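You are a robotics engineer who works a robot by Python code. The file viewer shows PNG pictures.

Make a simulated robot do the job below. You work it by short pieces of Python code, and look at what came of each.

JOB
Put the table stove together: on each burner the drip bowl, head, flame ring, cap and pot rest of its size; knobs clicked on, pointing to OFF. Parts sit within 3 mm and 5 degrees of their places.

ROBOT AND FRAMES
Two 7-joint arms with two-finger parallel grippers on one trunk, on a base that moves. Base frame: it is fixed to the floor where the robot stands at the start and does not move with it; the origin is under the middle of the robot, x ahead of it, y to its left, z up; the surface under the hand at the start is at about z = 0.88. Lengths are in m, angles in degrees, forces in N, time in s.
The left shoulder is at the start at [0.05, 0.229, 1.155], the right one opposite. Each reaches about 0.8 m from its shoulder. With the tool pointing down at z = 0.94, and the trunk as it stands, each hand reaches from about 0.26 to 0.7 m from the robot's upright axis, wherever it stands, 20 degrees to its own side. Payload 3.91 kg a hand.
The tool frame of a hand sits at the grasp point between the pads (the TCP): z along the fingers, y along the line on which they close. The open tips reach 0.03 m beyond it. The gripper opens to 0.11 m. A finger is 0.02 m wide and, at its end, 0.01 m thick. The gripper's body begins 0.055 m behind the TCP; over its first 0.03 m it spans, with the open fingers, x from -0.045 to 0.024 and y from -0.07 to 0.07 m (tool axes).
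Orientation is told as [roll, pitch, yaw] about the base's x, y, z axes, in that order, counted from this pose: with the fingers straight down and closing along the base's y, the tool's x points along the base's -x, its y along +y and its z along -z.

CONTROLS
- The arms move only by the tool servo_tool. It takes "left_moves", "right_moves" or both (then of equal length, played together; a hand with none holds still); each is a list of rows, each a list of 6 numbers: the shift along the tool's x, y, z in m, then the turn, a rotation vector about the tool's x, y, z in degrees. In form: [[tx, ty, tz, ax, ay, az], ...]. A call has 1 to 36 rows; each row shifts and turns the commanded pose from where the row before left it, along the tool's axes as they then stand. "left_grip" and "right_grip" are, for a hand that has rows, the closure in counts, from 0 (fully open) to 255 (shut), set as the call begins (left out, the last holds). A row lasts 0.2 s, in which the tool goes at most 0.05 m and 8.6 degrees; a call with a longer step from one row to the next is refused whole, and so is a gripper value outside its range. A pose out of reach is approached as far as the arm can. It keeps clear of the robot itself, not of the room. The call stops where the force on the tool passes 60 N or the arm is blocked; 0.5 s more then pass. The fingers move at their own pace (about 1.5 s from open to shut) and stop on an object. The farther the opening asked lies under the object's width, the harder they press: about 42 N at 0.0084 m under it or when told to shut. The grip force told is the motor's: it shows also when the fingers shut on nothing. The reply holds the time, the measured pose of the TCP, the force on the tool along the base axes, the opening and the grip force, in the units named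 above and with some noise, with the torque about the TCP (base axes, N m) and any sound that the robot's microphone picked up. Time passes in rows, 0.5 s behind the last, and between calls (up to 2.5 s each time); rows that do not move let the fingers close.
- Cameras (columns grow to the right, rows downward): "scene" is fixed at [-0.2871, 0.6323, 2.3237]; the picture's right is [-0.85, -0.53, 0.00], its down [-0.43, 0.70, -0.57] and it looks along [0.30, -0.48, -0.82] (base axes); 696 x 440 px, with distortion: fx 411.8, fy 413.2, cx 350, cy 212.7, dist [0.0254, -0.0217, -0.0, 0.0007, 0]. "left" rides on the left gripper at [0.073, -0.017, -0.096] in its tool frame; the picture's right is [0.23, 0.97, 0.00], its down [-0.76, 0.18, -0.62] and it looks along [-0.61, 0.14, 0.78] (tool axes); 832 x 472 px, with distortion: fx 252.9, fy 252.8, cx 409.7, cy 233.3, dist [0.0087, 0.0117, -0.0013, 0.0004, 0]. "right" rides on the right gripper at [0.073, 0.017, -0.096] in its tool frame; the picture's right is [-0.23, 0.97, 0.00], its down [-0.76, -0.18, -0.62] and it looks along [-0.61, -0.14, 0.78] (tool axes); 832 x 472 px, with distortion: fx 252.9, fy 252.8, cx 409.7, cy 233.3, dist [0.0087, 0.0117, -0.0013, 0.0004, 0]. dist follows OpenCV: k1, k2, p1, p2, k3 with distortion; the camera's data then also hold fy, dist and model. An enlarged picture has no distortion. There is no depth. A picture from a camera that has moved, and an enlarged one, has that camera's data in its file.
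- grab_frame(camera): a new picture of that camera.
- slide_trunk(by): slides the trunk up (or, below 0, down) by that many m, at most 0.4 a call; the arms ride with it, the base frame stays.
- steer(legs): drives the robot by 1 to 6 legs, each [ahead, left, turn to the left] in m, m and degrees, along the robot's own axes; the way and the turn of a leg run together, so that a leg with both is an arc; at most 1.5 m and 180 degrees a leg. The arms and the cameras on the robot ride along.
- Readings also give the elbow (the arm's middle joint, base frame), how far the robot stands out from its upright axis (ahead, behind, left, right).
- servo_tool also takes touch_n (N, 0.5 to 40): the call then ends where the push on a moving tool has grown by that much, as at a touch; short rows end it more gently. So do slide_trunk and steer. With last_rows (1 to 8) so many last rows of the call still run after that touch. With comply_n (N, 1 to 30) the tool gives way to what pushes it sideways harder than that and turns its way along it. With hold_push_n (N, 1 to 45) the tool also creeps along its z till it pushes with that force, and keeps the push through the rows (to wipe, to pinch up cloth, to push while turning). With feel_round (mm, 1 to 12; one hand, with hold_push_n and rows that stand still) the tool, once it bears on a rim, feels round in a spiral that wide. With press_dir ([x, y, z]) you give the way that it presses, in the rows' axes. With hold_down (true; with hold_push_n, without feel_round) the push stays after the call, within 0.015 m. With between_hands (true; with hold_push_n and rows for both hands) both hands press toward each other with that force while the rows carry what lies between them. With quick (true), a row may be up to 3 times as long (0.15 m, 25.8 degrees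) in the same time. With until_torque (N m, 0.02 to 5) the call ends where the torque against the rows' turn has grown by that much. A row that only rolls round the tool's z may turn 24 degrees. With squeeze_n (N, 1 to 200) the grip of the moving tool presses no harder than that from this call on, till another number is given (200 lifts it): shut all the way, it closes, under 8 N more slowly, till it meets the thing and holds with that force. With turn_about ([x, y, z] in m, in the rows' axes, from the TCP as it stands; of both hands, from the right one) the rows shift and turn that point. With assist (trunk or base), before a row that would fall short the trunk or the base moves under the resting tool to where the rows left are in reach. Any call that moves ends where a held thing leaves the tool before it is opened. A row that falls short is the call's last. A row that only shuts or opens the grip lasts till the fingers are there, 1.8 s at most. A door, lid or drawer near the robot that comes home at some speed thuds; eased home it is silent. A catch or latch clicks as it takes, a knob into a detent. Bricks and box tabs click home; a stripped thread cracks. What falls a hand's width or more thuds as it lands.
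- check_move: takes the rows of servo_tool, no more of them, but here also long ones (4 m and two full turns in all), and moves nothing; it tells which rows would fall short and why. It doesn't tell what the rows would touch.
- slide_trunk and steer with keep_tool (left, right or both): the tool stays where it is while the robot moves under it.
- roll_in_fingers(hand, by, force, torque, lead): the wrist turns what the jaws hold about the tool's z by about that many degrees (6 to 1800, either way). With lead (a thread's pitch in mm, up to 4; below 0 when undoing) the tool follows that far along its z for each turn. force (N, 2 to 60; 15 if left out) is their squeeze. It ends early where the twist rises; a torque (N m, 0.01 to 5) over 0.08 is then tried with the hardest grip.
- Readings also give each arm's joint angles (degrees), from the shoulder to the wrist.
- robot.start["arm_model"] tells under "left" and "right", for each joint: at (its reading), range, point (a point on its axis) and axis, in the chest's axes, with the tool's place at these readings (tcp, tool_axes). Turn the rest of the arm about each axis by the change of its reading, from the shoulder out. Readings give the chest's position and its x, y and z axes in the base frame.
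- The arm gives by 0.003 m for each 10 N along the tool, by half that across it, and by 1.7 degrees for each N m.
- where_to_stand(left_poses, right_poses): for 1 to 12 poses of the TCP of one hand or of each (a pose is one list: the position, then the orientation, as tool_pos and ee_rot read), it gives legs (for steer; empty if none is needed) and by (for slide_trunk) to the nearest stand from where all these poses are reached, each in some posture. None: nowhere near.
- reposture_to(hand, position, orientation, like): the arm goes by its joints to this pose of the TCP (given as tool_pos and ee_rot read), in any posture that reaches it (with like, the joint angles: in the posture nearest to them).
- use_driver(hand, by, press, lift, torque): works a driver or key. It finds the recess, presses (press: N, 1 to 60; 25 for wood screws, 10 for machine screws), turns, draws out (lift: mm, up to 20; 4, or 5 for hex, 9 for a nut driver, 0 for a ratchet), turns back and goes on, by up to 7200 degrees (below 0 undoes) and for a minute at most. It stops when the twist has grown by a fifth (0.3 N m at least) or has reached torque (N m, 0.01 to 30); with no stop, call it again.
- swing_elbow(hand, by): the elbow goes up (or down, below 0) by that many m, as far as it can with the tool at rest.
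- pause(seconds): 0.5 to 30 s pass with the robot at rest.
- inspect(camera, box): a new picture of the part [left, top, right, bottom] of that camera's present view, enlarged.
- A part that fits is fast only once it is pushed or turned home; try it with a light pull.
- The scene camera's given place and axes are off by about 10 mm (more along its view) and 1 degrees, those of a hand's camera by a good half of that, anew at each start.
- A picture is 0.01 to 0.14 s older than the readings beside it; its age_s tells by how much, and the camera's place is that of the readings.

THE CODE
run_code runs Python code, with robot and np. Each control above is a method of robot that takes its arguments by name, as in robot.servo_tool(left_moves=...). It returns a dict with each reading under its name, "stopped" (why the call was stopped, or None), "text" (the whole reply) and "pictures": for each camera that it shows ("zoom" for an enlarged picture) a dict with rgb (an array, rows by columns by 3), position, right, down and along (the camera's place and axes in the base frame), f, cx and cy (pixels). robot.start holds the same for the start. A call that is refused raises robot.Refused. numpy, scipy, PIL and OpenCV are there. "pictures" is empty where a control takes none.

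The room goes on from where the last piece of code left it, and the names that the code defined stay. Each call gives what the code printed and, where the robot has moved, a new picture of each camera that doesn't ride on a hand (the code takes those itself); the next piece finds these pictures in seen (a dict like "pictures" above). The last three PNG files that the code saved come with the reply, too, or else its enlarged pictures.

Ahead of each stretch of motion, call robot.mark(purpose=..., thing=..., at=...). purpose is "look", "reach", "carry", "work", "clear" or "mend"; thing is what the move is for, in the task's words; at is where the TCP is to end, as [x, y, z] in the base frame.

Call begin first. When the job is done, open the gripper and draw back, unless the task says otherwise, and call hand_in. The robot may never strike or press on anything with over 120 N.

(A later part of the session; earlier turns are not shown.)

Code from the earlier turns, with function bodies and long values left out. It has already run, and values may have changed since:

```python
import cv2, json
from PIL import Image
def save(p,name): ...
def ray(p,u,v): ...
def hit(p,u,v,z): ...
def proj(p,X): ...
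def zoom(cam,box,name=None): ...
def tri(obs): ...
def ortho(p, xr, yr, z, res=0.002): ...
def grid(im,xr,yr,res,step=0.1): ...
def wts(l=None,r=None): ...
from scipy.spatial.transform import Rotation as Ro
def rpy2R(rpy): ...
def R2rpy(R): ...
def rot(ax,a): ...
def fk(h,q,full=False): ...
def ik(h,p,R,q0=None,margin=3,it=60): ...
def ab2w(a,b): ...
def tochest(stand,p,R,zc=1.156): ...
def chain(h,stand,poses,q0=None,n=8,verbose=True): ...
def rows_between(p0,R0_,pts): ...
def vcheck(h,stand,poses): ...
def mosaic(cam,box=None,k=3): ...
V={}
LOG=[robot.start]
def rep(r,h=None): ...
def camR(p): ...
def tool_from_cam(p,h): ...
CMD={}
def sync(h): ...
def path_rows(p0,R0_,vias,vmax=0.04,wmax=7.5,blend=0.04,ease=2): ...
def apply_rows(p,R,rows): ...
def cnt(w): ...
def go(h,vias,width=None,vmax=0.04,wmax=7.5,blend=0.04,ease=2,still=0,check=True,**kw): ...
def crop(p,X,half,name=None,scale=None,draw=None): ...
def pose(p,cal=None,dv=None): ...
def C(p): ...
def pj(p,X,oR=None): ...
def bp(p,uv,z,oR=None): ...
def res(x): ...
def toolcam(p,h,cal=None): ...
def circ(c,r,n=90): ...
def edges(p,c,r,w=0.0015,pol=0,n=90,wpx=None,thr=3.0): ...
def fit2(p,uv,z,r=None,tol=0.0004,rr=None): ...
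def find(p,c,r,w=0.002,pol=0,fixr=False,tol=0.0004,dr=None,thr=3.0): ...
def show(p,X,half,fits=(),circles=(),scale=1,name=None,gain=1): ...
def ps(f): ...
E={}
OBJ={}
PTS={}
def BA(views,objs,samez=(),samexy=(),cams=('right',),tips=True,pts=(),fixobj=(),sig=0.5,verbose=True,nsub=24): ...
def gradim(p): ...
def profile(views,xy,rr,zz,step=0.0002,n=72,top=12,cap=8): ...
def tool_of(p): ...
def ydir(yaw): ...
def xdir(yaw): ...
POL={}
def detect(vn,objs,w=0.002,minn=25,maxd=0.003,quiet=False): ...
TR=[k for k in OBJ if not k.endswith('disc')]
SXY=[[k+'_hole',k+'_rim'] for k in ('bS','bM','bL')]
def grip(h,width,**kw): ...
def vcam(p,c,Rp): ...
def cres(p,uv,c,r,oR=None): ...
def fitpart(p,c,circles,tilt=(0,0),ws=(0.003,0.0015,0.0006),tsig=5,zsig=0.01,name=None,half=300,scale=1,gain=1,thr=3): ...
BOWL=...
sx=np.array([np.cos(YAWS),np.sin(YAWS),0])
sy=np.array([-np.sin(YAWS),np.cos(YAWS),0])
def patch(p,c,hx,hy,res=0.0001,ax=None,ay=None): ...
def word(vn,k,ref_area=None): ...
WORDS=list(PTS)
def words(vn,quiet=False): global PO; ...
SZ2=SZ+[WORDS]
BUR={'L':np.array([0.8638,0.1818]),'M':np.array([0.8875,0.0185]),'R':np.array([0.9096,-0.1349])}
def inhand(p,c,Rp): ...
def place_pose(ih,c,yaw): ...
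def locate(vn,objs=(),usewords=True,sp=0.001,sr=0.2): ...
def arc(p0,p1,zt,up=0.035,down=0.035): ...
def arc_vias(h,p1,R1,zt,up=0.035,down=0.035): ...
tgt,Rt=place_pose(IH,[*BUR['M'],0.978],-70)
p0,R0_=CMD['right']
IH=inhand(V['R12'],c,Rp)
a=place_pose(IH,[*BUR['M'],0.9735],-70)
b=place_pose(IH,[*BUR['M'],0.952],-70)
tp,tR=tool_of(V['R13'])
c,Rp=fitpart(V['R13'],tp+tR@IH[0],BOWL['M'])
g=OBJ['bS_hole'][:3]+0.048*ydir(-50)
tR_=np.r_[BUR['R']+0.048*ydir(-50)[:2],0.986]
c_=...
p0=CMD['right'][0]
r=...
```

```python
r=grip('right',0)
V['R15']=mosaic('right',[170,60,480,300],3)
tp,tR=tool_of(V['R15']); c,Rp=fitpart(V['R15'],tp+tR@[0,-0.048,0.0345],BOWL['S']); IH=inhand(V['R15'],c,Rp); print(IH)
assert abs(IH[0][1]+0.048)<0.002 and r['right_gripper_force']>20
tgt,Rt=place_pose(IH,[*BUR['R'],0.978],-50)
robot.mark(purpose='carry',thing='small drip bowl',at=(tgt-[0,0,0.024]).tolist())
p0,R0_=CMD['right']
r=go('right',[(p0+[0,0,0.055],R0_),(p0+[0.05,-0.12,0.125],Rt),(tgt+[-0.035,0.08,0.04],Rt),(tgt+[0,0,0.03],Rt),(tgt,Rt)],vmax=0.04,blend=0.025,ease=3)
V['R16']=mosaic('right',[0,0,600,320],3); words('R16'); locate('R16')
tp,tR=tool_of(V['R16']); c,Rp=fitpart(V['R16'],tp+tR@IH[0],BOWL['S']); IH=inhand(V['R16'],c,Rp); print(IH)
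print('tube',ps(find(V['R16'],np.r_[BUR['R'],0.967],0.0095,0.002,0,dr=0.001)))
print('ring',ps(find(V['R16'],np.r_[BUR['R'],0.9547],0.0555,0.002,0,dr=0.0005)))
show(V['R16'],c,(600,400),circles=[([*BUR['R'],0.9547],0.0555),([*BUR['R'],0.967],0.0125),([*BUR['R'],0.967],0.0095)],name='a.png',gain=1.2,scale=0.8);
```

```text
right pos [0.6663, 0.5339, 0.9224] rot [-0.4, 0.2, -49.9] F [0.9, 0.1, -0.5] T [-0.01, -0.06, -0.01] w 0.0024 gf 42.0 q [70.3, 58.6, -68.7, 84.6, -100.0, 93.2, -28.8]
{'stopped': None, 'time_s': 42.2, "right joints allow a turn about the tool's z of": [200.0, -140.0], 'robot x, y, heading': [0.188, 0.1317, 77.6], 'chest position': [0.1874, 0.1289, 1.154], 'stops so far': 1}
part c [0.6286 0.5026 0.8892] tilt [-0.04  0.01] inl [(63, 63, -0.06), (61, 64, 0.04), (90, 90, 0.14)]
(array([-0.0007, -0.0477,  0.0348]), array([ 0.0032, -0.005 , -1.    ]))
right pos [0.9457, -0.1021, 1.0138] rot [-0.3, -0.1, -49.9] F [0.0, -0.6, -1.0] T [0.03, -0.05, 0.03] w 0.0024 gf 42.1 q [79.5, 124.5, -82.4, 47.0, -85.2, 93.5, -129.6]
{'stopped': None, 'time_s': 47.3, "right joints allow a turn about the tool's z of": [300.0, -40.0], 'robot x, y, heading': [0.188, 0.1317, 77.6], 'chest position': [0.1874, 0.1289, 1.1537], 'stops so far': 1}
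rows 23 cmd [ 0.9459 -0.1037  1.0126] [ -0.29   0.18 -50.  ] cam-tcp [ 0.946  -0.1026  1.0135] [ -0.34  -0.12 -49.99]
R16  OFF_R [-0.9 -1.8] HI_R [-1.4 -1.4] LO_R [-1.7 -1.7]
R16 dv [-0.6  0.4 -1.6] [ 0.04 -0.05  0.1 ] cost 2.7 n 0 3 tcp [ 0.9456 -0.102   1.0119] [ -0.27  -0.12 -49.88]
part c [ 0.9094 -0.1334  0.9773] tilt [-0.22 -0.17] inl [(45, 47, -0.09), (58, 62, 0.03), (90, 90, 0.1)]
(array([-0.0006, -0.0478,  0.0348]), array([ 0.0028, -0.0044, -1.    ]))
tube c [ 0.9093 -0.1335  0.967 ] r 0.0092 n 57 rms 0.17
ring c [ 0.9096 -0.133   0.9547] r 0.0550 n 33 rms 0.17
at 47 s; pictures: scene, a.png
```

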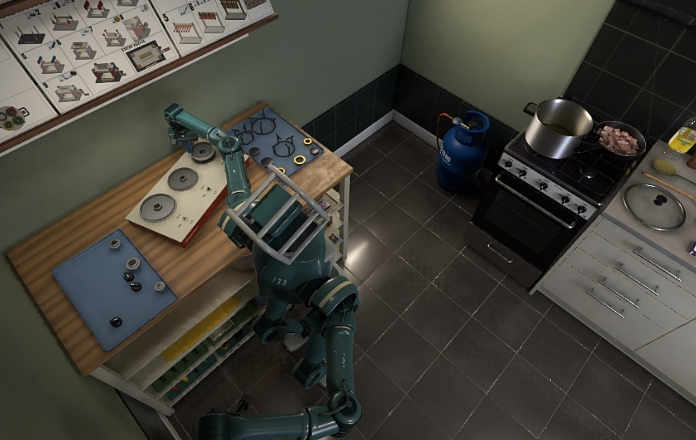

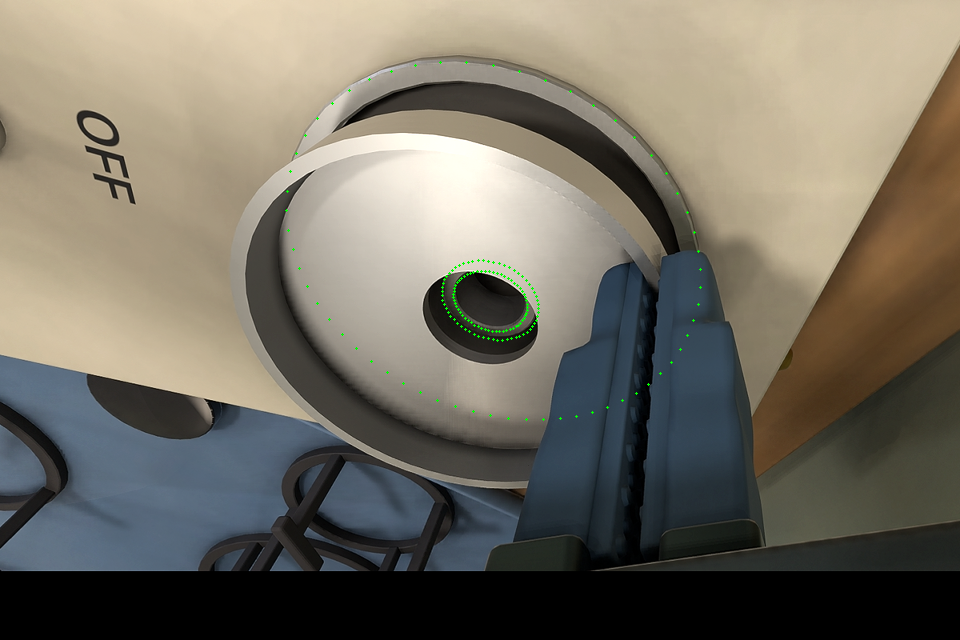

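```python
BUR['R']=np.array([0.9094,-0.1334])
b=place_pose(IH,[*BUR['R'],0.952],-50)
r=go('right',[b],vmax=0.005,ease=1,touch_n=4)
V['R17']=mosaic('right',[0,0,600,320],3); words('R17'); locate('R17')
tp,tR=tool_of(V['R17']); c,Rp=fitpart(V['R17'],tp+tR@IH[0],BOWL['S'])
show(V['R17'],c,(480,360),name='a.png',scale=0.7);
show(V['R14'],[*OBJ['hS_top'][:2],0.897],(110,90),name='b.png',scale=3,gain=2.0,circles=[([*OBJ['hS_top'][:2],0.8855],0.008),([*OBJ['hS_top'][:2],0.8984],0.019)]);
```

```text
right pos [0.9472, -0.1032, 0.9884] rot [-0.4, 0.4, -49.9] F [1.0, -0.9, 3.0] T [-0.02, -0.02, 0.01] w 0.0024 gf 42.2 q [83.9, 123.9, -86.0, 46.3, -86.8, 92.1, -130.1]
{'stopped': None, 'time_s': 48.9, "right joints allow a turn about the tool's z of": [300.0, -40.0], 'robot x, y, heading': [0.188, 0.1317, 77.6], 'chest position': [0.1861, 0.1274, 1.152], 'stops so far': 1}
rows 7 cmd [ 0.9458 -0.1022  0.9866] [ -0.25   0.16 -50.  ] cam-tcp [ 0.9468 -0.1031  0.9891] [ -0.29   0.38 -49.95]
R17  OFF_R [-0.  -0.3]
R17 dv [-0.1  0.1 -0.1] [ 0.02 -0.   -0.01] cost 0.0 n 0 1 tcp [ 0.9468 -0.103   0.989 ] [ -0.28   0.39 -49.96]
part c [ 0.9102 -0.1342  0.9549] tilt [-0.15  0.55] inl [(32, 34, -0.06), (61, 65, 0.05), (56, 61, 0.03)]
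at 49 s; pictures: scene, a.png, b.png
```

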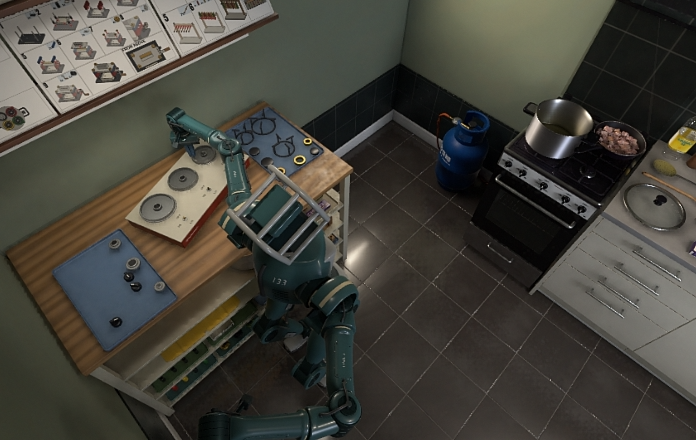

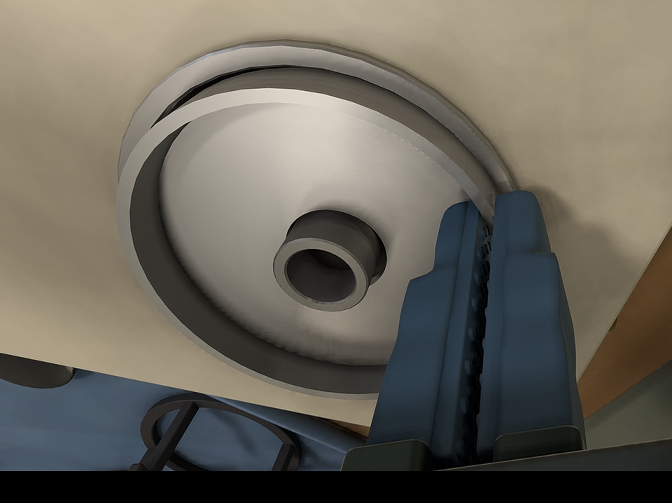

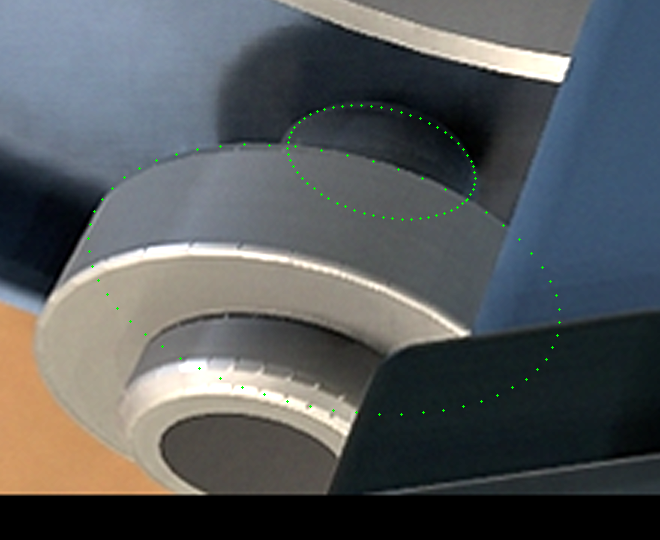

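```python
xr=(0.55,1.02);yr=(0.32,0.68)
for z in (0.896,):
    a=ortho(C(V['R3']),xr,yr,z,0.0006); b=ortho(C(V['R4']),xr,yr,z,0.0006); c=ortho(C(V['R1']),xr,yr,z,0.0006)
    Image.fromarray(np.hstack([grid(x,xr,yr,0.0006,0.05) for x in (a,c)])).save('a.png')
for k,rr in dict(L=0.0125,M=0.011,R=0.0095).items():
    vs={'L':['R8','R9'],'M':['R12','R13'],'R':['R16','R17']}[k]
    for vn in vs:
        print(k,vn,ps(find(V[vn],np.r_[BUR[k],0.967],rr,0.0012,+1,dr=0.0006,tol=0.0002)),'|',ps(find(V[vn],np.r_[BUR[k],0.967],rr+0.003,0.0012,0,dr=0.0006,tol=0.0002)))
```

```text
L R8 c [0.8644 0.1814 0.967 ] r 0.0125 n 79 rms 0.02 | c [0.8645 0.1813 0.967 ] r 0.0151 n 55 rms 0.05
L R9 c [0.8639 0.1819 0.967 ] r 0.0124 n 83 rms 0.02 | c [0.864  0.1818 0.967 ] r 0.0151 n 55 rms 0.08
M R12 c [0.887  0.0193 0.967 ] r 0.0107 n 38 rms 0.07 | c [0.8873 0.0187 0.967 ] r 0.0136 n 42 rms 0.06
M R13 c [0.8874 0.0186 0.967 ] r 0.0109 n 70 rms 0.02 | c [0.8869 0.0187 0.967 ] r 0.0138 n 64 rms 0.07
R R16 c [ 0.9093 -0.1336  0.967 ] r 0.0091 n 48 rms 0.08 | c [ 0.9091 -0.134   0.967 ] r 0.0122 n 44 rms 0.05
R R17 c [ 0.9093 -0.1344  0.967 ] r 0.0094 n 59 rms 0.02 | c [ 0.9094 -0.1339  0.967 ] r 0.0123 n 71 rms 0.04
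at 49 s; pictures: a.png
```

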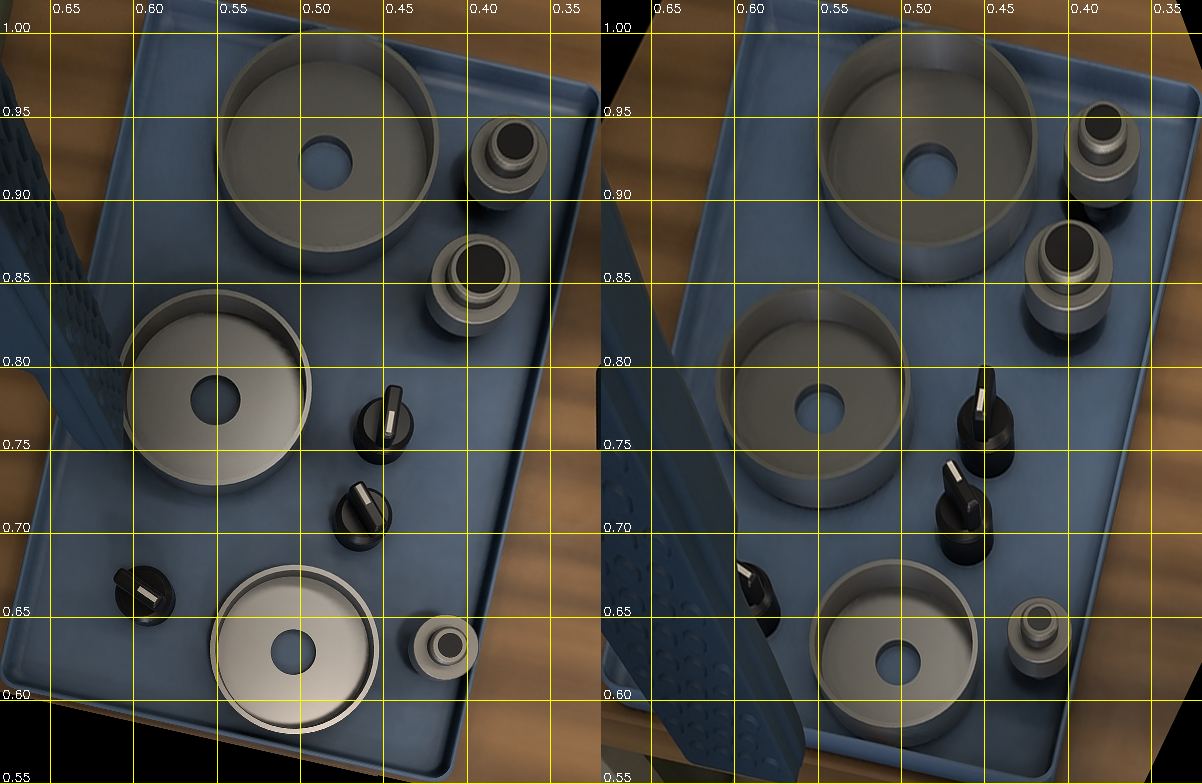

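```python
for k,(rw,rt) in dict(L=(0.0713,0.0125),M=(0.0633,0.011),R=(0.0553,0.0095)).items():
    OBJ['w'+k]=np.r_[BUR[k],0.9547,rw]; OBJ['t'+k]=np.r_[BUR[k],0.967,rt]; POL['t'+k]=1; POL['w'+k]=0
for k,vs in {'L':['R7','R8','R9'],'M':['R12','R13'],'R':['R16','R17']}.items():
    for vn in vs:
        detect(vn,['t'+k] if vn in('R8','R9','R13','R17') else [],w=0.001,minn=40,maxd=0.0015); detect(vn,['w'+k],w=0.001,minn=15,maxd=0.0015)
detect('R3',['tM','tR','wL'],w=0.001,minn=30,maxd=0.002)
STV=['wL','wM','wR','tL','tM','tR']
SZ3=SZ2+[['wL','wM','wR'],['tL','tM','tR']]; SXY3=SXY+[['w'+k,'t'+k] for k in 'LMR']
BA(['R0','R1','R2','R3','R4','R5','R7','R8','R9','R10','R12','R13','R14','R16','R17'],TR+STV,samez=SZ3,samexy=SXY3,pts=WORDS)
```

```text
R7 wL d mm [-0.4  0.2] dr -0.0 18
R8 tL d mm [ 0.3 -0.2] dr 0.0 79
R8 wL d mm [ 0.  -0.1] dr 0.1 24
R9 tL d mm [-0.2  0.3] dr -0.1 83
R9 wL d mm [-0.   0.1] dr 0.2 22
R12 wM d mm [0.1 0.1] dr 0.1 36
R13 tM d mm [-0. -0.] dr -0.1 71
R13 wM d mm [ 0.4 -0.2] dr 0.3 33
R16 wR d mm [-0.   0.9] dr -0.7 26
R17 tR d mm [-0.1 -1. ] dr -0.1 59
R17 wR d mm [0.1 0.2] dr 0.0 24
R3 tR d mm [-1.1  0.9] dr -0.6 67
R3 wL d mm [-0.3  0.1] dr 0.1 36
right dt mm [ 6.02 -4.3   2.25] dr [-0.457  0.584 -0.017] tip [0.0284 0.0007 0.0099] sd [0.13 1.5  1.9 ] [0.04 0.05 0.05] [2.4  0.13 0.09]
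  R0 [0.2 0.  0. ] [ 0.01 -0.03 -0.01]
  R1 [-0.9  0.2 -0.3] [-0.    0.07 -0.09]
  R2 [ 0.7 -0.2  0.7] [ 0.   -0.01 -0.02]
  R3 [ 0.5 -0.9  0.7] [0.04 0.29 0.08]
  R4 [-1.2 -0.2  0.4] [-0.09  0.1  -0.17]
  R5 [ 0.2 -0.2  0.2] [-0.06  0.05  0.16]
  R7 [1.  0.1 1.1] [-0.04 -0.11 -0.1 ]
  R8 [-0.5  0.1 -1. ] [ 0.05 -0.1   0.02]
  R9 [-0.5  0.   0.1] [-0.13 -0.03 -0.03]
  R10 [-0.6  0.5 -0. ] [-0.02  0.03 -0.  ]
  R12 [ 0.5 -0.6 -0.1] [-0.04 -0.02  0.03]
  R13 [0.3 1.6 0.2] [-0.05  0.08 -0.03]
  R14 [ 0.6  0.3 -0.4] [0.02 0.03 0.02]
  R16 [-0.8  0.2 -0.4] [ 0.13 -0.13  0.05]
  R17 [ 0.2 -0.6 -1.3] [ 0.01  0.32 -0.01]
  bS_hole [0.6302 0.5035 0.8888 0.014 ]
  bM_hole [0.7852 0.5515 0.8888 0.0155]
  bL_hole [0.931  0.4841 0.8888 0.017 ]
  bS_rim [0.6301 0.5035 0.9008 0.05  ]
  bM_rim [0.7852 0.5515 0.9008 0.058 ]
  bL_rim [0.931  0.4841 0.9009 0.066 ]
  hS_top [0.6305 0.4168 0.9151 0.007 ]
  hM_top [0.9142 0.3803 0.9152 0.0104]
  hL_top [0.8425 0.3998 0.9151 0.0139]
  wL [0.8641 0.1814 0.9553 0.0714]
  wM [0.8874 0.0183 0.9553 0.0634]
  wR [ 0.9093 -0.133   0.9551  0.0549]
  tL [0.8642 0.1813 0.9675 0.0125]
  tM [0.8872 0.0185 0.9674 0.0109]
  tR [ 0.9091 -0.1336  0.9677  0.0092]
  OFF_L [0.7663 0.1681 0.9518]
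  HI_L [0.7307 0.1969 0.9518]
  LO_L [0.7044 0.1585 0.9518]
  OFF_M [0.7898 0.0051 0.9518]
  HI_M [0.7542 0.0338 0.9518]
  LO_M [ 0.728  -0.0046  0.9518]
  OFF_R [ 0.8121 -0.148   0.9518]
  HI_R [ 0.7763 -0.1194  0.9519]
  LO_R [ 0.7502 -0.1576  0.9518]
cost 210.3 worst [('OFF_R', 'R17', np.float64(2.6)), ('wL', 'R8', np.float64(2.1)), ('OFF_R', 'R16', np.float64(1.7)), ('wM', 'R13', np.float64(1.7)), ('wL', 'R9', np.float64(1.6))]
at 49 s; pictures: none, as the robot has not moved
```

```python
detect('R16',['tR'],w=0.001,minn=30,maxd=0.002); detect('R12',['tM'],w=0.001,minn=30,maxd=0.002); E[('tR','R3')]=None
STV=['tL','tM','tR']; SZ3=SZ2+[STV]
VB=['R0','R1','R2','R3','R4','R5','R7','R8','R9','R10','R12','R13','R14','R16','R17']
BA(VB,TR+STV,samez=SZ3,samexy=SXY,pts=WORDS,verbose=False)
for k in STV+['hL_top']: print(k,OBJ[k])
print(PTS['OFF_L'],PTS['OFF_M'],PTS['OFF_R'])
for k in 'LMR': BUR[k]=OBJ['t'+k][:2].copy()
CMD['right']=tool_of(V['R17']); print(CMD['right'][0])
robot.mark(purpose='clear',thing='small drip bowl',at=(CMD['right'][0]+[0,0,0.035]).tolist())
r=grip('right',0.022)
g=OBJ['hL_top'][:3].copy(); g[2]=0.927
robot.mark(purpose='reach',thing='large burner head',at=g.tolist())
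p0=CMD['right'][0]
r=go('right',[(p0+[0,0,0.035],[0,0,-50]),(p0+[-0.015,0.07,0.055],[0,0,-52]),(g+[0.012,-0.06,0.10],[0,0,-60]),(g+[0,0,0.05],[0,0,-60]),(g,[0,0,-60])],width=0.022,vmax=0.04,blend=0.02,ease=3) if False else None
```

```text
R16 tR d mm [ 0.  -0.2] dr -0.1 48
R12 tM d mm [-0.3  0.4] dr -0.2 40
right dt mm [ 6.11 -4.35  2.38] dr [-0.451  0.551  0.007] tip [0.0286 0.0007 0.0099] sd [0.14 1.53 1.94] [0.04 0.05 0.05] [2.45 0.13 0.09]
cost 74.6 worst [('tM', 'R12', np.float64(1.1)), ('OFF_L', 'R9', np.float64(1.0)), ('tR', 'R16', np.float64(1.0)), ('OFF_L', 'R8', np.float64(1.0)), ('LO_L', 'R9', np.float64(0.5))]
tL [0.8617 0.1836 0.9722 0.012 ]
tM [0.8846 0.0208 0.9722 0.0104]
tR [ 0.9099 -0.1304  0.9722  0.0089]
hL_top [0.8424 0.3996 0.9148 0.0139]
[0.7662 0.1679 0.9512] [0.7896 0.0048 0.9512] [ 0.8118 -0.1487  0.9512]
[ 0.9469 -0.1035  0.9893]
right pos [0.947, -0.1029, 0.9888] rot [-0.2, 0.2, -49.9] F [-0.2, 0.7, 0.7] T [0.02, 0.0, 0.0] w 0.0223 gf 0.0 q [84.0, 124.0, -86.1, 46.5, -86.8, 92.0, -130.0]
{'stopped': None, 'time_s': 49.7, "right joints allow a turn about the tool's z of": [300.0, -40.0], 'robot x, y, heading': [0.1879, 0.1317, 77.6], 'chest position': [0.1863, 0.1273, 1.1519], 'stops so far': 1}
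at 50 s; pictures: scene
```

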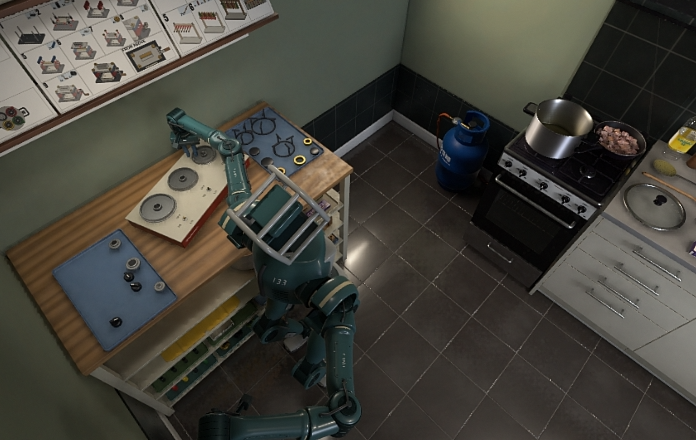

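```python
for k,(xy,rt) in dict(L=((0.8642,0.1813),0.0125),M=((0.8872,0.0185),0.011),R=((0.9093,-0.134),0.0095)).items(): OBJ['t'+k]=np.r_[xy,0.967,rt]
fs=[]
for k in 'MR':
    f=find(V['R3'],OBJ['t'+k][:3],OBJ['t'+k][3],0.002,+1,dr=0.001,tol=0.0004); print(k,ps(f)); E[('t'+k,'R3')]=f; fs.append(f)
ims=[show(V['R3'],OBJ['t'+k][:3],(50,40),fits=[f],scale=4,gain=1.3) for k,f in zip('MR',fs)]
ims+=[show(V[vn],OBJ['t'+k][:3],(100,80),fits=[E[('t'+k,vn)]],scale=2,gain=1.3) for k,vn in [('L','R8'),('L','R9'),('M','R12'),('M','R13'),('R','R16'),('R','R17')]]
Image.fromarray(np.vstack([np.hstack(ims[:4]),np.hstack(ims[4:])])).save('a.png')
```

```text
M c [0.8865 0.0191 0.967 ] r 0.0102 n 76 rms 0.16
R c [ 0.9085 -0.1338  0.967 ] r 0.0089 n 76 rms 0.16
at 50 s; pictures: a.png
```

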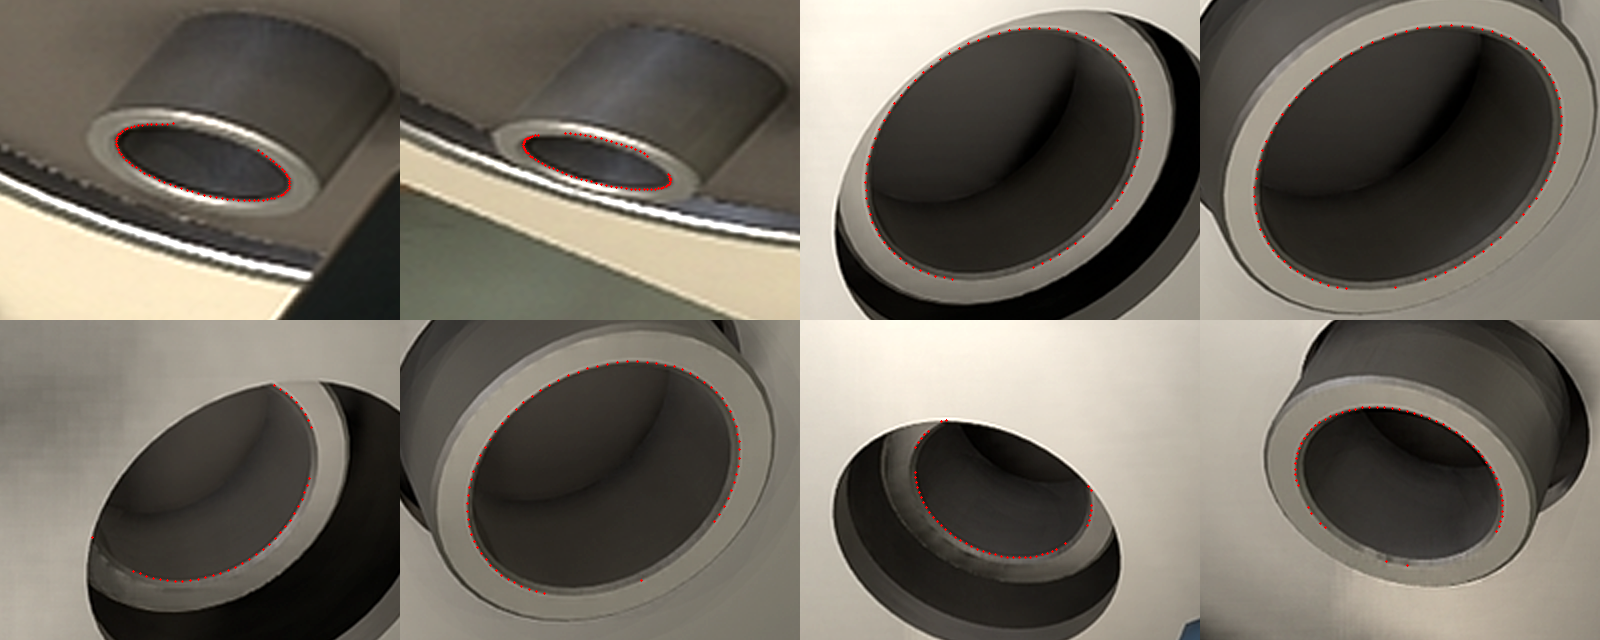

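```python
E[('tR','R16')]=None; E[('tM','R12')]=None
BA(VB,TR+STV,samez=SZ3,samexy=SXY,pts=WORDS,verbose=False)
for k in STV+['hL_top']: print(k,OBJ[k])
print(PTS['OFF_L'],PTS['OFF_M'],PTS['OFF_R'])
for k in 'LMR': BUR[k]=OBJ['t'+k][:2].copy(); print(k,'from OFF',(np.r_[BUR[k],0]-PTS['OFF_'+k])@sx,(np.r_[BUR[k],0]-PTS['OFF_'+k])@sy)
CMD['right']=tool_of(V['R17']); print(CMD['right'][0])
g=OBJ['hL_top'][:3].copy(); g[2]=0.927
robot.mark(purpose='reach',thing='large burner head',at=g.tolist())
p0=CMD['right'][0]
r=go('right',[(p0+[0,0,0.035],[0,0,-50]),(p0+[-0.015,0.07,0.055],[0,0,-52]),(g+[0.015,-0.08,0.105],[0,0,-60]),(g+[0,0,0.075],[0,0,-60]),(g+[0,0,0.055],[0,0,-60])],vmax=0.04,blend=0.02,ease=3)
V['R18']=mosaic('right',[200,30,620,300],3); detect('R18',['hL_top','hM_top']); locate('R18',['hL_top','hM_top'])
save(dict(rgb=cv2.resize(V['R18']['rgb'],None,fx=0.5,fy=0.5,interpolation=cv2.INTER_AREA)),'a.png')
```

```text
right dt mm [ 6.16 -4.28  2.31] dr [-0.446  0.536 -0.036] tip [0.0284 0.0007 0.0099] sd [0.14 1.53 1.94] [0.04 0.05 0.05] [2.45 0.13 0.09]
cost 91.6 worst [('tM', 'R3', np.float64(1.5)), ('tR', 'R3', np.float64(1.2)), ('OFF_R', 'R3', np.float64(1.0)), ('OFF_M', 'R13', np.float64(0.8)), ('OFF_M', 'R12', np.float64(0.7))]
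tL [0.8643 0.1813 0.9674 0.0125]
tM [0.8867 0.0187 0.9674 0.0108]
tR [ 0.9089 -0.1345  0.9674  0.0093]
hL_top [0.8425 0.3996 0.915  0.0139]
[0.7662 0.168  0.9517] [0.7896 0.005  0.9517] [ 0.8119 -0.1485  0.9517]
L from OFF 0.0989984907924761 -0.0009938410555575755
M from OFF 0.09804411455516257 -0.0004569344847117028
R from OFF 0.09805386662420389 -0.0002442073468962561
[ 0.9463 -0.1037  0.9886]
right pos [0.8458, 0.4011, 0.9806] rot [0.3, -0.1, -60.3] F [0.8, 0.4, -0.6] T [0.05, -0.01, 0.06] w 0.0223 gf 0.0 q [68.6, 81.0, -61.4, 76.0, -95.3, 96.4, -48.4]
{'stopped': None, 'time_s': 53.7, "right joints allow a turn about the tool's z of": [220.0, -120.0], 'robot x, y, heading': [0.188, 0.1317, 77.6], 'chest position': [0.1862, 0.1275, 1.1548], 'stops so far': 1}
rows 18 cmd [0.8425 0.3996 0.982 ] [  0.   0. -60.] cam-tcp [0.8462 0.3996 0.982 ] [  0.3   -0.2  -60.26]
R18 hM_top d mm [ 0.  -0.6] dr 0.1 90
R18 dv [ 0.3  0.1 -0.5] [0.05 0.01 0.02] cost 0.4 n 1 0 tcp [0.8465 0.3998 0.9814] [  0.32  -0.15 -60.24]
at 54 s; pictures: scene, a.png
```

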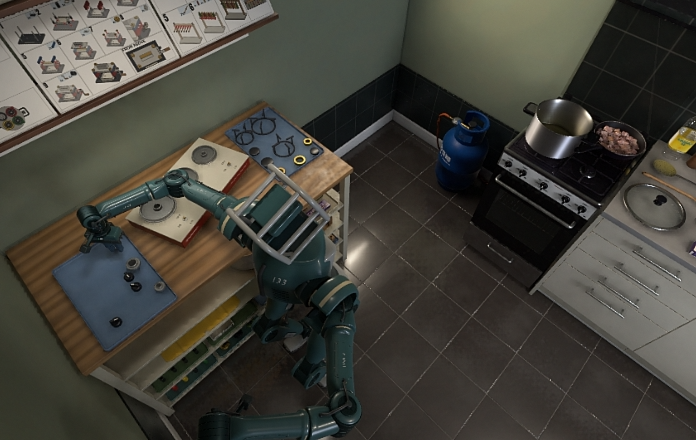

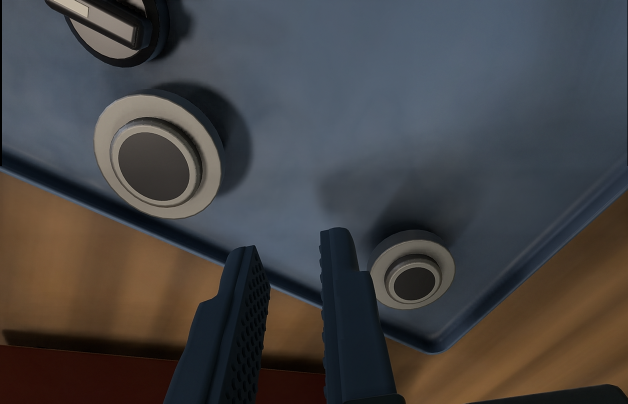

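```python
X=bp(V['R18'],(153*2,166*2),0.915)[0]; print(X)
f=find(V['R18'],X,0.014,0.002,+1,dr=0.001); print('now',ps(f))
print('R5',ps(find(V['R5'],f['c'],0.014,0.002,+1,dr=0.001)))
print('R4 old',ps(find(V['R4'],OBJ['hL_top'][:3],0.014,0.002,+1,dr=0.001)))
for l in LOG[3:8]: print(l['time_s'],l['right_tool_pos'],l['right_force'],[k for k in l if 'sound' in k or 'heard' in k])
print(LOG[5]['text'])
xr=(0.68,0.96);yr=(0.33,0.52)
Image.fromarray(np.hstack([grid(ortho(C(V[v]),xr,yr,0.915,0.0005),xr,yr,0.0005,0.05) for v in ('R4','R5','R18')])).save('a.png')
zoom('scene',[80,230,196,330],'b.png');
```

```text
[0.7848 0.4039 0.915 ]
now c [0.7853 0.4031 0.915 ] r 0.0140 n 90 rms 0.01
R5 c [0.7857 0.4035 0.915 ] r 0.0139 n 90 rms 0.02
R4 old c [0.8425 0.3996 0.915 ] r 0.0140 n 90 rms 0.01
12.3 [0.6609, 0.5011, 1.1084] [-0.2, 0.1, -0.1] []
14.8 [0.841, 0.4692, 1.0486] [0.6, 0.2, 0.0] []
16.5 [0.8715, 0.463, 0.9502] [-0.5, 0.1, -0.2] []
18.0 [0.8726, 0.4622, 0.9226] [0.7, -0.1, 0.8] []
18.9 [0.8726, 0.4623, 0.9226] [-0.5, 0.1, -0.9] []
time_s: 16.5
left_tool_pos: [-0.0016, 0.6591, 1.1731]
left_ee_rot: [0.0, -0.1, 77.5]
left_force: [-0.2, 0.5, 0.4]
left_wrist_torque: [0.03, -0.02, 0.0]
left_width: 0.1101
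left_gripper_force: 0.2
left_joint angles: [110.4, 49.5, -81.9, 84.2, -78.2, 114.5, -141.6]
left_elbow: [-0.1977, 0.469, 1.2316]
right_tool_pos: [0.8715, 0.463, 0.9502]
right_ee_rot: [-0.1, -0.1, -70.1]
right_force: [-0.5, 0.1, -0.2]
right_wrist_torque: [0.0, -0.03, 0.0]
right_width: 0.0242
right_gripper_force: 0.0
right_joint angles: [103.1, 65.5, -116.8, 53.5, -76.7, 81.5, -46.6]
right_elbow: [0.7211, 0.2054, 1.1792]
right joints allow a turn about the tool's z of: [220.0, -120.0]
trunk travel left (down, up): [-0.375, 0.128]
robot x, y, heading: [0.188, 0.1317, 77.6]
stands out: [0.573, 0.295, 0.517, 0.656]
chest position: [0.1857, 0.1279, 1.1575]
chest axes: [[0.2175, 0.9761, -0.0001], [-0.9761, 0.2175, 0.0001], [0.0001, 0.0001, 1.0]]
stops so far: 1
at 54 s; pictures: a.png, b.png
```

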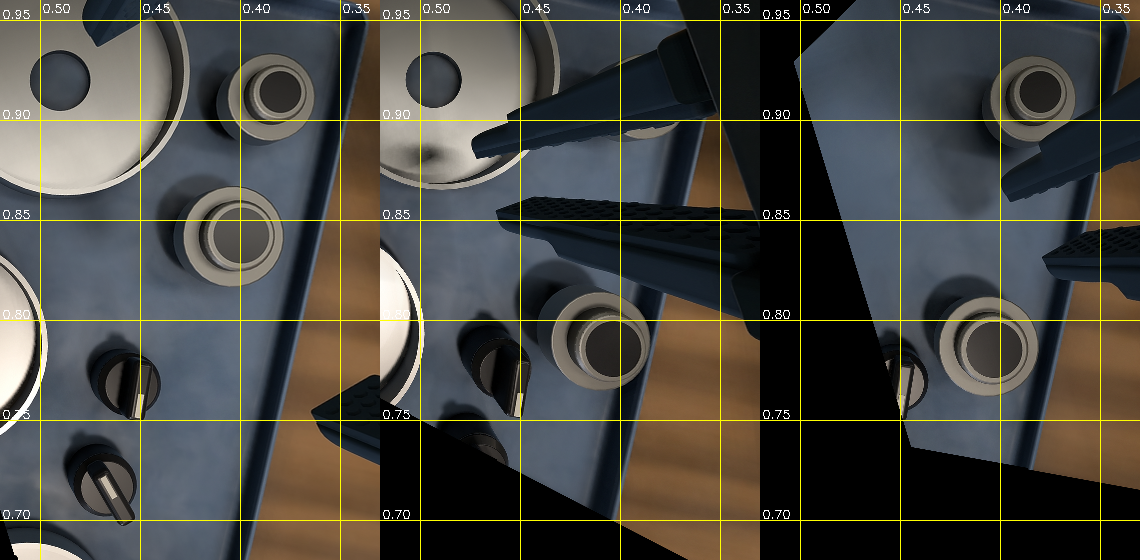

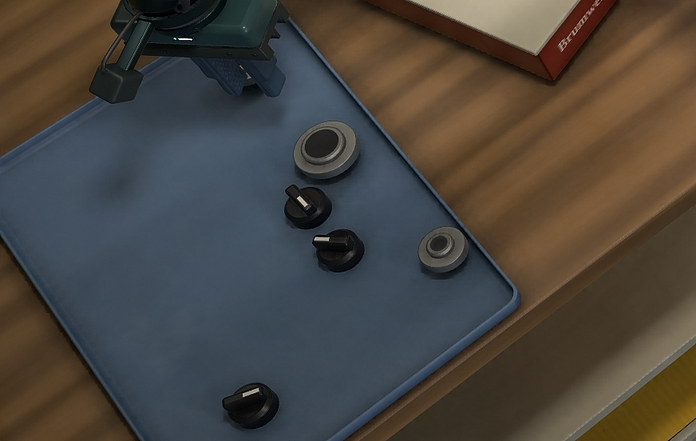

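```python
OBJ['hL_now']=np.r_[f['c'],0.014]; POL['hL_now']=1
g=OBJ['hL_now'][:3].copy(); g[2]=0.927
robot.mark(purpose='reach',thing='large burner head',at=g.tolist())
r=go('right',[(g+[0.01,0,0.045],[0,0,-76]),(g+[0,0,0.025],[0,0,-78]),(g,[0,0,-78])],width=0.068,vmax=0.018,blend=0.012,ease=2)
V['R19']=mosaic('right',[290,120,560,275],3)
HEAD={k:[(rt,0,1),(rd-0.0003,-0.0068,-1)] for k,(rt,rd) in dict(S=(0.007,0.019),M=(0.0105,0.0225),L=(0.014,0.026)).items()}
tp,tR=tool_of(V['R19']); c,Rp=fitpart(V['R19'],OBJ['hL_now'][:3],HEAD['L'],tsig=1,zsig=0.003,name='a.png',half=(330,220)); print(inhand(V['R19'],c,Rp))
```

```text
right pos [0.7817, 0.4034, 0.9262] rot [-0.4, 0.0, -77.9] F [-1.0, -0.7, 0.3] T [-0.01, 0.01, -0.01] w 0.0679 gf 0.0 q [60.7, 83.8, -64.5, 90.7, -92.8, 86.6, -18.5]
{'stopped': None, 'time_s': 55.6, "right joints allow a turn about the tool's z of": [190.0, -150.0], 'robot x, y, heading': [0.188, 0.1317, 77.6], 'chest position': [0.1862, 0.1276, 1.1548], 'stops so far': 1}
rows 8 cmd [0.7853 0.4031 0.927 ] [  0.   0. -78.] cam-tcp [0.7816 0.4037 0.9269] [ -0.31  -0.16 -77.82]
part c [0.7851 0.4039 0.9135] tilt [-0.82  0.2 ] inl [(90, 90, -0.14), (43, 90, -0.0)]
(array([-0.0005,  0.0035,  0.0134]), array([ 0.0105,  0.0011, -0.9999]))
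at 56 s; pictures: scene, a.png
```

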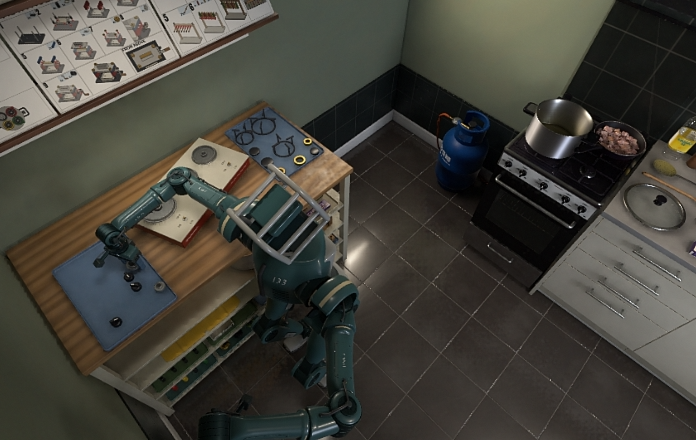

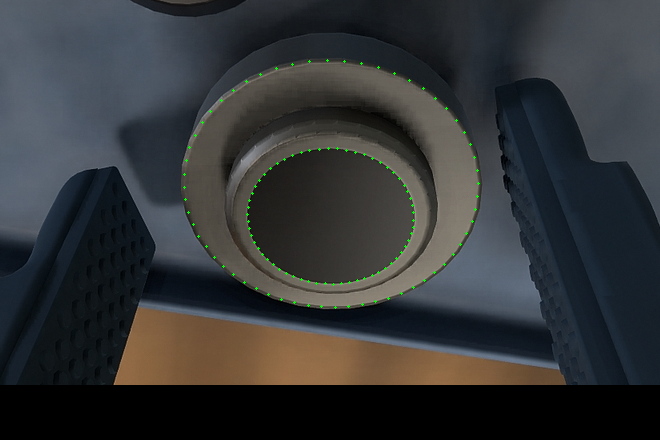

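```python
def nudge(h,d,still=1,**kw):
    """shift by d (base axes) from the present commanded pose"""
    p,R=CMD[h]; rows=[[*map(float,R.T@np.array(d)),0.,0.,0.]]+[[0.]*6]*still
    r=robot.servo_tool(**{h+'_moves':rows},**kw); rep(r,h); CMD[h]=(p+np.array(d),R); return r
ih=inhand(V['R19'],c,Rp)
r=nudge('right',tR@[0,ih[0][1],0],still=0)
V['R20']=mosaic('right',[290,120,560,275],3)
tp,tR=tool_of(V['R20']); c,Rp=fitpart(V['R20'],OBJ['hL_now'][:3],HEAD['L'],tsig=1,zsig=0.003); ih=inhand(V['R20'],c,Rp); print(ih)
if abs(ih[0][1])<0.0015:
    r=grip('right',0.03)
    V['R21']=mosaic('right',[290,120,560,275],3)
    tp,tR=tool_of(V['R21']); c,Rp=fitpart(V['R21'],tp+tR@(ih[0]*[1,0,1]),HEAD['L'],tsig=1,zsig=0.003,name='a.png',half=(330,220)); IH=inhand(V['R21'],c,Rp); print(IH)
```

```text
right pos [0.7863, 0.4035, 0.9262] rot [-0.4, 0.1, -77.9] F [-0.2, 0.2, -0.9] T [0.03, 0.0, -0.03] w 0.0679 gf 0.0 q [60.8, 83.4, -64.3, 89.6, -92.9, 86.7, -19.3]
{'stopped': None, 'time_s': 56.2, "right joints allow a turn about the tool's z of": [190.0, -150.0], 'robot x, y, heading': [0.188, 0.1317, 77.6], 'chest position': [0.1862, 0.1275, 1.1548], 'stops so far': 1}
part c [0.7855 0.404  0.9156] tilt [-0.86  0.22] inl [(90, 90, -0.16), (43, 87, -0.01)]
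(array([-0.0008, -0.0003,  0.0127]), array([ 0.013 ,  0.0027, -0.9999]))
right pos [0.7863, 0.4036, 0.9263] rot [-0.4, 0.1, -77.9] F [-0.3, 0.5, -0.2] T [-0.01, 0.05, 0.01] w 0.0505 gf 41.6 q [60.8, 83.4, -64.3, 89.6, -92.9, 86.7, -19.3]
{'stopped': None, 'time_s': 57.0, "right joints allow a turn about the tool's z of": [190.0, -150.0], 'robot x, y, heading': [0.188, 0.1317, 77.6], 'chest position': [0.1861, 0.1275, 1.1548], 'stops so far': 1}
part c [0.7853 0.4038 0.9154] tilt [-1.18  0.32] inl [(89, 90, -0.04), (45, 86, -0.09)]
(array([-0.0011, -0.0004,  0.013 ]), array([ 0.0183,  0.0056, -0.9998]))
at 57 s; pictures: scene, a.png
```

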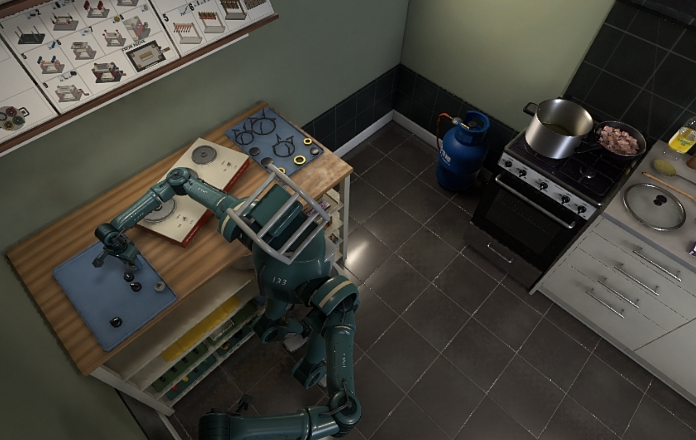

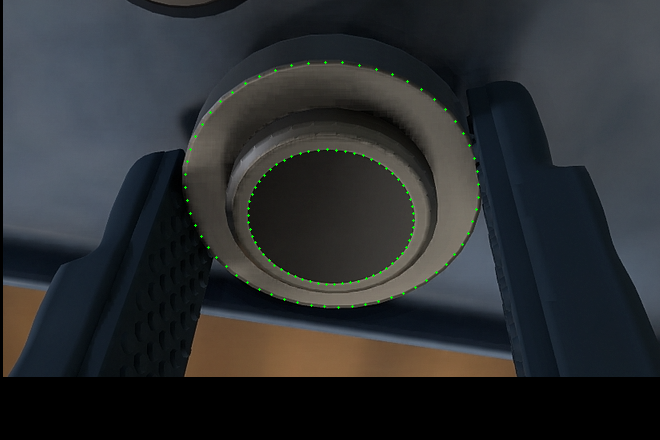

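```python
def upd(h,t,R,gp=1.0,gr=0.3):
    p,Rc=CMD[h]; CMD[h]=(p+gp*(t-p),Ro.from_rotvec(gr*Ro.from_matrix(R@Rc.T).as_rotvec()).as_matrix()@Rc)
_locate=locate
def locate(vn,objs=(),usewords=True,sp=0.001,sr=0.2,gp=1.0,gr=0.3):
    h=V[vn]['cam']; old=CMD[h]; _locate(vn,objs,usewords,sp,sr); t,R=CMD[h]; CMD[h]=old; print('   err vs cmd mm',((t-old[0])*1000).round(1)); upd(h,t,R,gp,gr)
def sync(h):
    r=LOG[-1]; p=robot.grab_frame(camera=h)['pictures'][h]; pc,Rc=tool_from_cam(p,h); t=(pc+np.array(r[h+'_tool_pos']))/2
    if h in CMD and h in AIM and np.degrees(Ro.from_matrix(Rc@AIM[h].T).magnitude())<1.2: CMD[h]=(t,AIM[h]); upd(h,t,Rc)
    else: CMD[h]=(t,Rc)
AIM={}
_go=go
def go(h,vias,**kw):
    R=vias[-1][1]; AIM[h]=rpy2R(R) if np.ndim(R)==1 else R
    return _go(h,vias,**kw)
def level_ih(vn,c0,circles,zsig=0.003,**kw):
    c,Rp=fitpart(V[vn],c0,circles,tsig=0.02,zsig=zsig,**kw); return inhand(V[vn],c,Rp)
IH=level_ih('R21',c,HEAD['L'][:1]); print(IH)
upd('right',*tool_of(V['R21']),gp=0.7)
tgt,Rt=place_pose(IH,[*BUR['L'],1.004],-78)
robot.mark(purpose='carry',thing='large burner head',at=(tgt-[0,0,0.02]).tolist())
p0,R0_=CMD['right']
r=go('right',[(p0+[0,0,0.05],R0_),(p0+[0.015,-0.045,0.11],Rt),(tgt+[-0.015,0.045,0.03],Rt),(tgt+[0,0,0.02],Rt),(tgt,Rt)],vmax=0.03,blend=0.02,ease=3)
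def stove_view(vn,h,box):
    V[vn]=mosaic(h,box,3); words(vn); locate(vn)
stove_view('R22','right',[60,0,640,300])
tp,tR=tool_of(V['R22']); c,Rp=fitpart(V['R22'],tp+tR@IH[0],HEAD['L'][:1],tsig=0.3,zsig=0.002); print('offset mm',((c[:2]-BUR['L'])*1000).round(1),inhand(V['R22'],c,Rp))
print('rim',ps(find(V['R22'],np.r_[BUR['L'],0.9668],0.063,0.002,0,dr=0.0006)))
show(V['R22'],c-[0,0,0.02],(600,380),circles=[([*BUR['L'],0.9517],0.0148),([*BUR['L'],0.9674],0.015)],name='a.png',gain=1.2,scale=0.8);
```

```text
part c [0.7854 0.4044 0.9162] tilt [0. 0.] inl [(90, 90, 0.0)]
(array([-0.0005, -0.0002,  0.0122]), array([-0.0006, -0.0042, -1.    ]))
right pos [0.8642, 0.1804, 1.0144] rot [-0.4, 0.0, -77.9] F [0.5, 0.0, -0.8] T [-0.01, 0.0, 0.0] w 0.0505 gf 42.4 q [73.5, 117.1, -72.5, 92.4, -82.3, 92.7, -48.2]
{'stopped': None, 'time_s': 60.3, "right joints allow a turn about the tool's z of": [220.0, -120.0], 'robot x, y, heading': [0.188, 0.1317, 77.6], 'chest position': [0.1866, 0.1284, 1.1491], 'stops so far': 1}
rows 14 cmd [0.8644 0.1819 1.0162] [ -0.24  -0.03 -78.  ] cam-tcp [0.864  0.1808 1.015 ] [ -0.19  -0.12 -77.8 ]
R22  OFF_L [0.3 0.9] HI_L [0.5 0.6] LO_L [0.8 0.9]
R22 dv [ 0.5 -0.1  1. ] [-0.05  0.02 -0.02] cost 1.0 n 0 3 tcp [0.8645 0.1806 1.016 ] [ -0.22  -0.17 -77.82]
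   err vs cmd mm [ 0.  -1.3 -0.2]
part c [0.8644 0.18   1.0039] tilt [-0.02  0.01] inl [(90, 90, -0.01)]
offset mm [ 0.  -1.3] (array([-0.0005, -0.0002,  0.0122]), array([-0.0026, -0.0036, -1.    ]))
rim c [0.8638 0.1827 0.9668] r 0.0633 n 76 rms 0.04
at 60 s; pictures: scene, a.png
```

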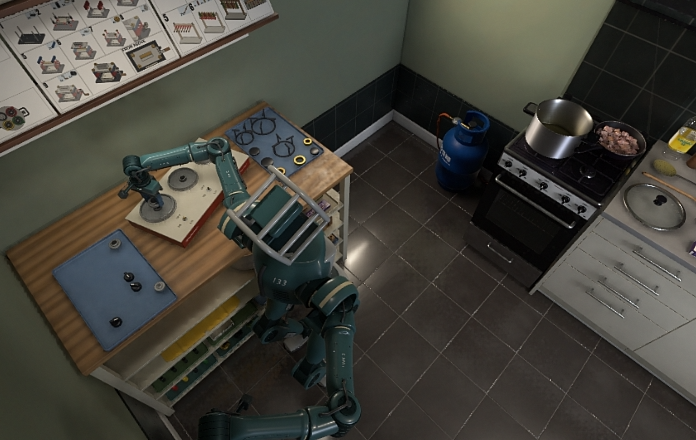

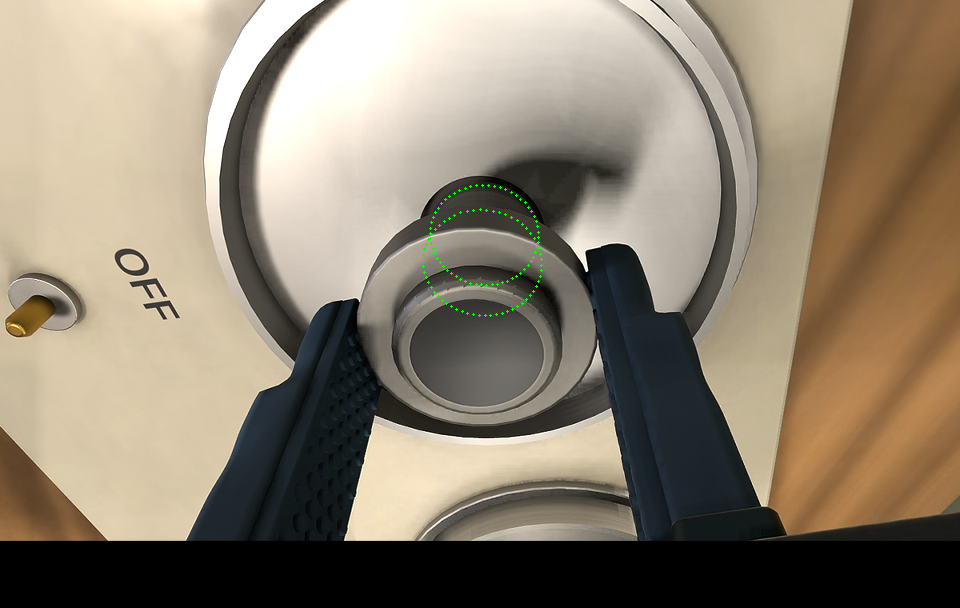

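```python
def insert(h,ih,xy,z1,z2,yaw,touch=4,vmax=0.005,**kw):
    return go(h,[place_pose(ih,[*xy,z1],yaw),place_pose(ih,[*xy,z2],yaw)],vmax=vmax,ease=1,blend=0.002,touch_n=touch,**kw)
r=insert('right',IH,BUR['L']-[0,0.0003],1.001,0.981,-78)
stove_view('R23','right',[60,0,640,300])
tp,tR=tool_of(V['R23']); c,Rp=fitpart(V['R23'],tp+tR@IH[0],HEAD['L'][:1],tsig=0.3,zsig=0.002); print('offset mm',((c[:2]-BUR['L'])*1000).round(1),inhand(V['R23'],c,Rp))
show(V['R23'],c-[0,0,0.02],(500,330),name='a.png',gain=1.2,scale=0.6);
```

```text
right pos [0.8635, 0.1822, 0.9935] rot [-0.4, 0.1, -77.9] F [-0.1, 0.0, 0.5] T [0.0, 0.0, 0.03] w 0.0505 gf 42.1 q [73.1, 117.1, -75.9, 93.0, -82.2, 88.8, -48.1]
{'stopped': "stopped in row 6 (right hand): the force on the tool changed by as much as was asked; the commanded pose now lies on the row's line, as far along as the tool got", 'time_s': 62.3, "right joints allow a turn about the tool's z of": [220.0, -120.0], 'robot x, y, heading': [0.1879, 0.1317, 77.6], 'chest position': [0.1865, 0.1284, 1.1491], 'stops so far': 1, 'stopped in row 6 (right hand)': "the force on the tool changed by as much as was asked; the commanded pose now lies on the row's line, as far along as the tool got"}
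rows 6 cmd [0.8641 0.1823 0.9942] [ -0.22  -0.05 -77.92] cam-tcp [0.8646 0.1823 0.9948] [ -0.16  -0.08 -77.73]
R23  OFF_L [1.3 1. ] HI_L [1.4 0.7] LO_L [1.7 1. ]
R23 dv [-0.3 -0.3  0.8] [-0.06  0.03 -0.05] cost 0.7 n 0 3 tcp [0.8642 0.182  0.9957] [ -0.21  -0.13 -77.78]
   err vs cmd mm [ 0.1 -0.3  1.6]
part c [0.8641 0.1815 0.9835] tilt [-0.01  0.01] inl [(90, 90, 0.0)]
offset mm [-0.2  0.1] (array([-0.0005, -0.0002,  0.0122]), array([-0.0022, -0.0033, -1.    ]))
at 62 s; pictures: scene, a.png
```

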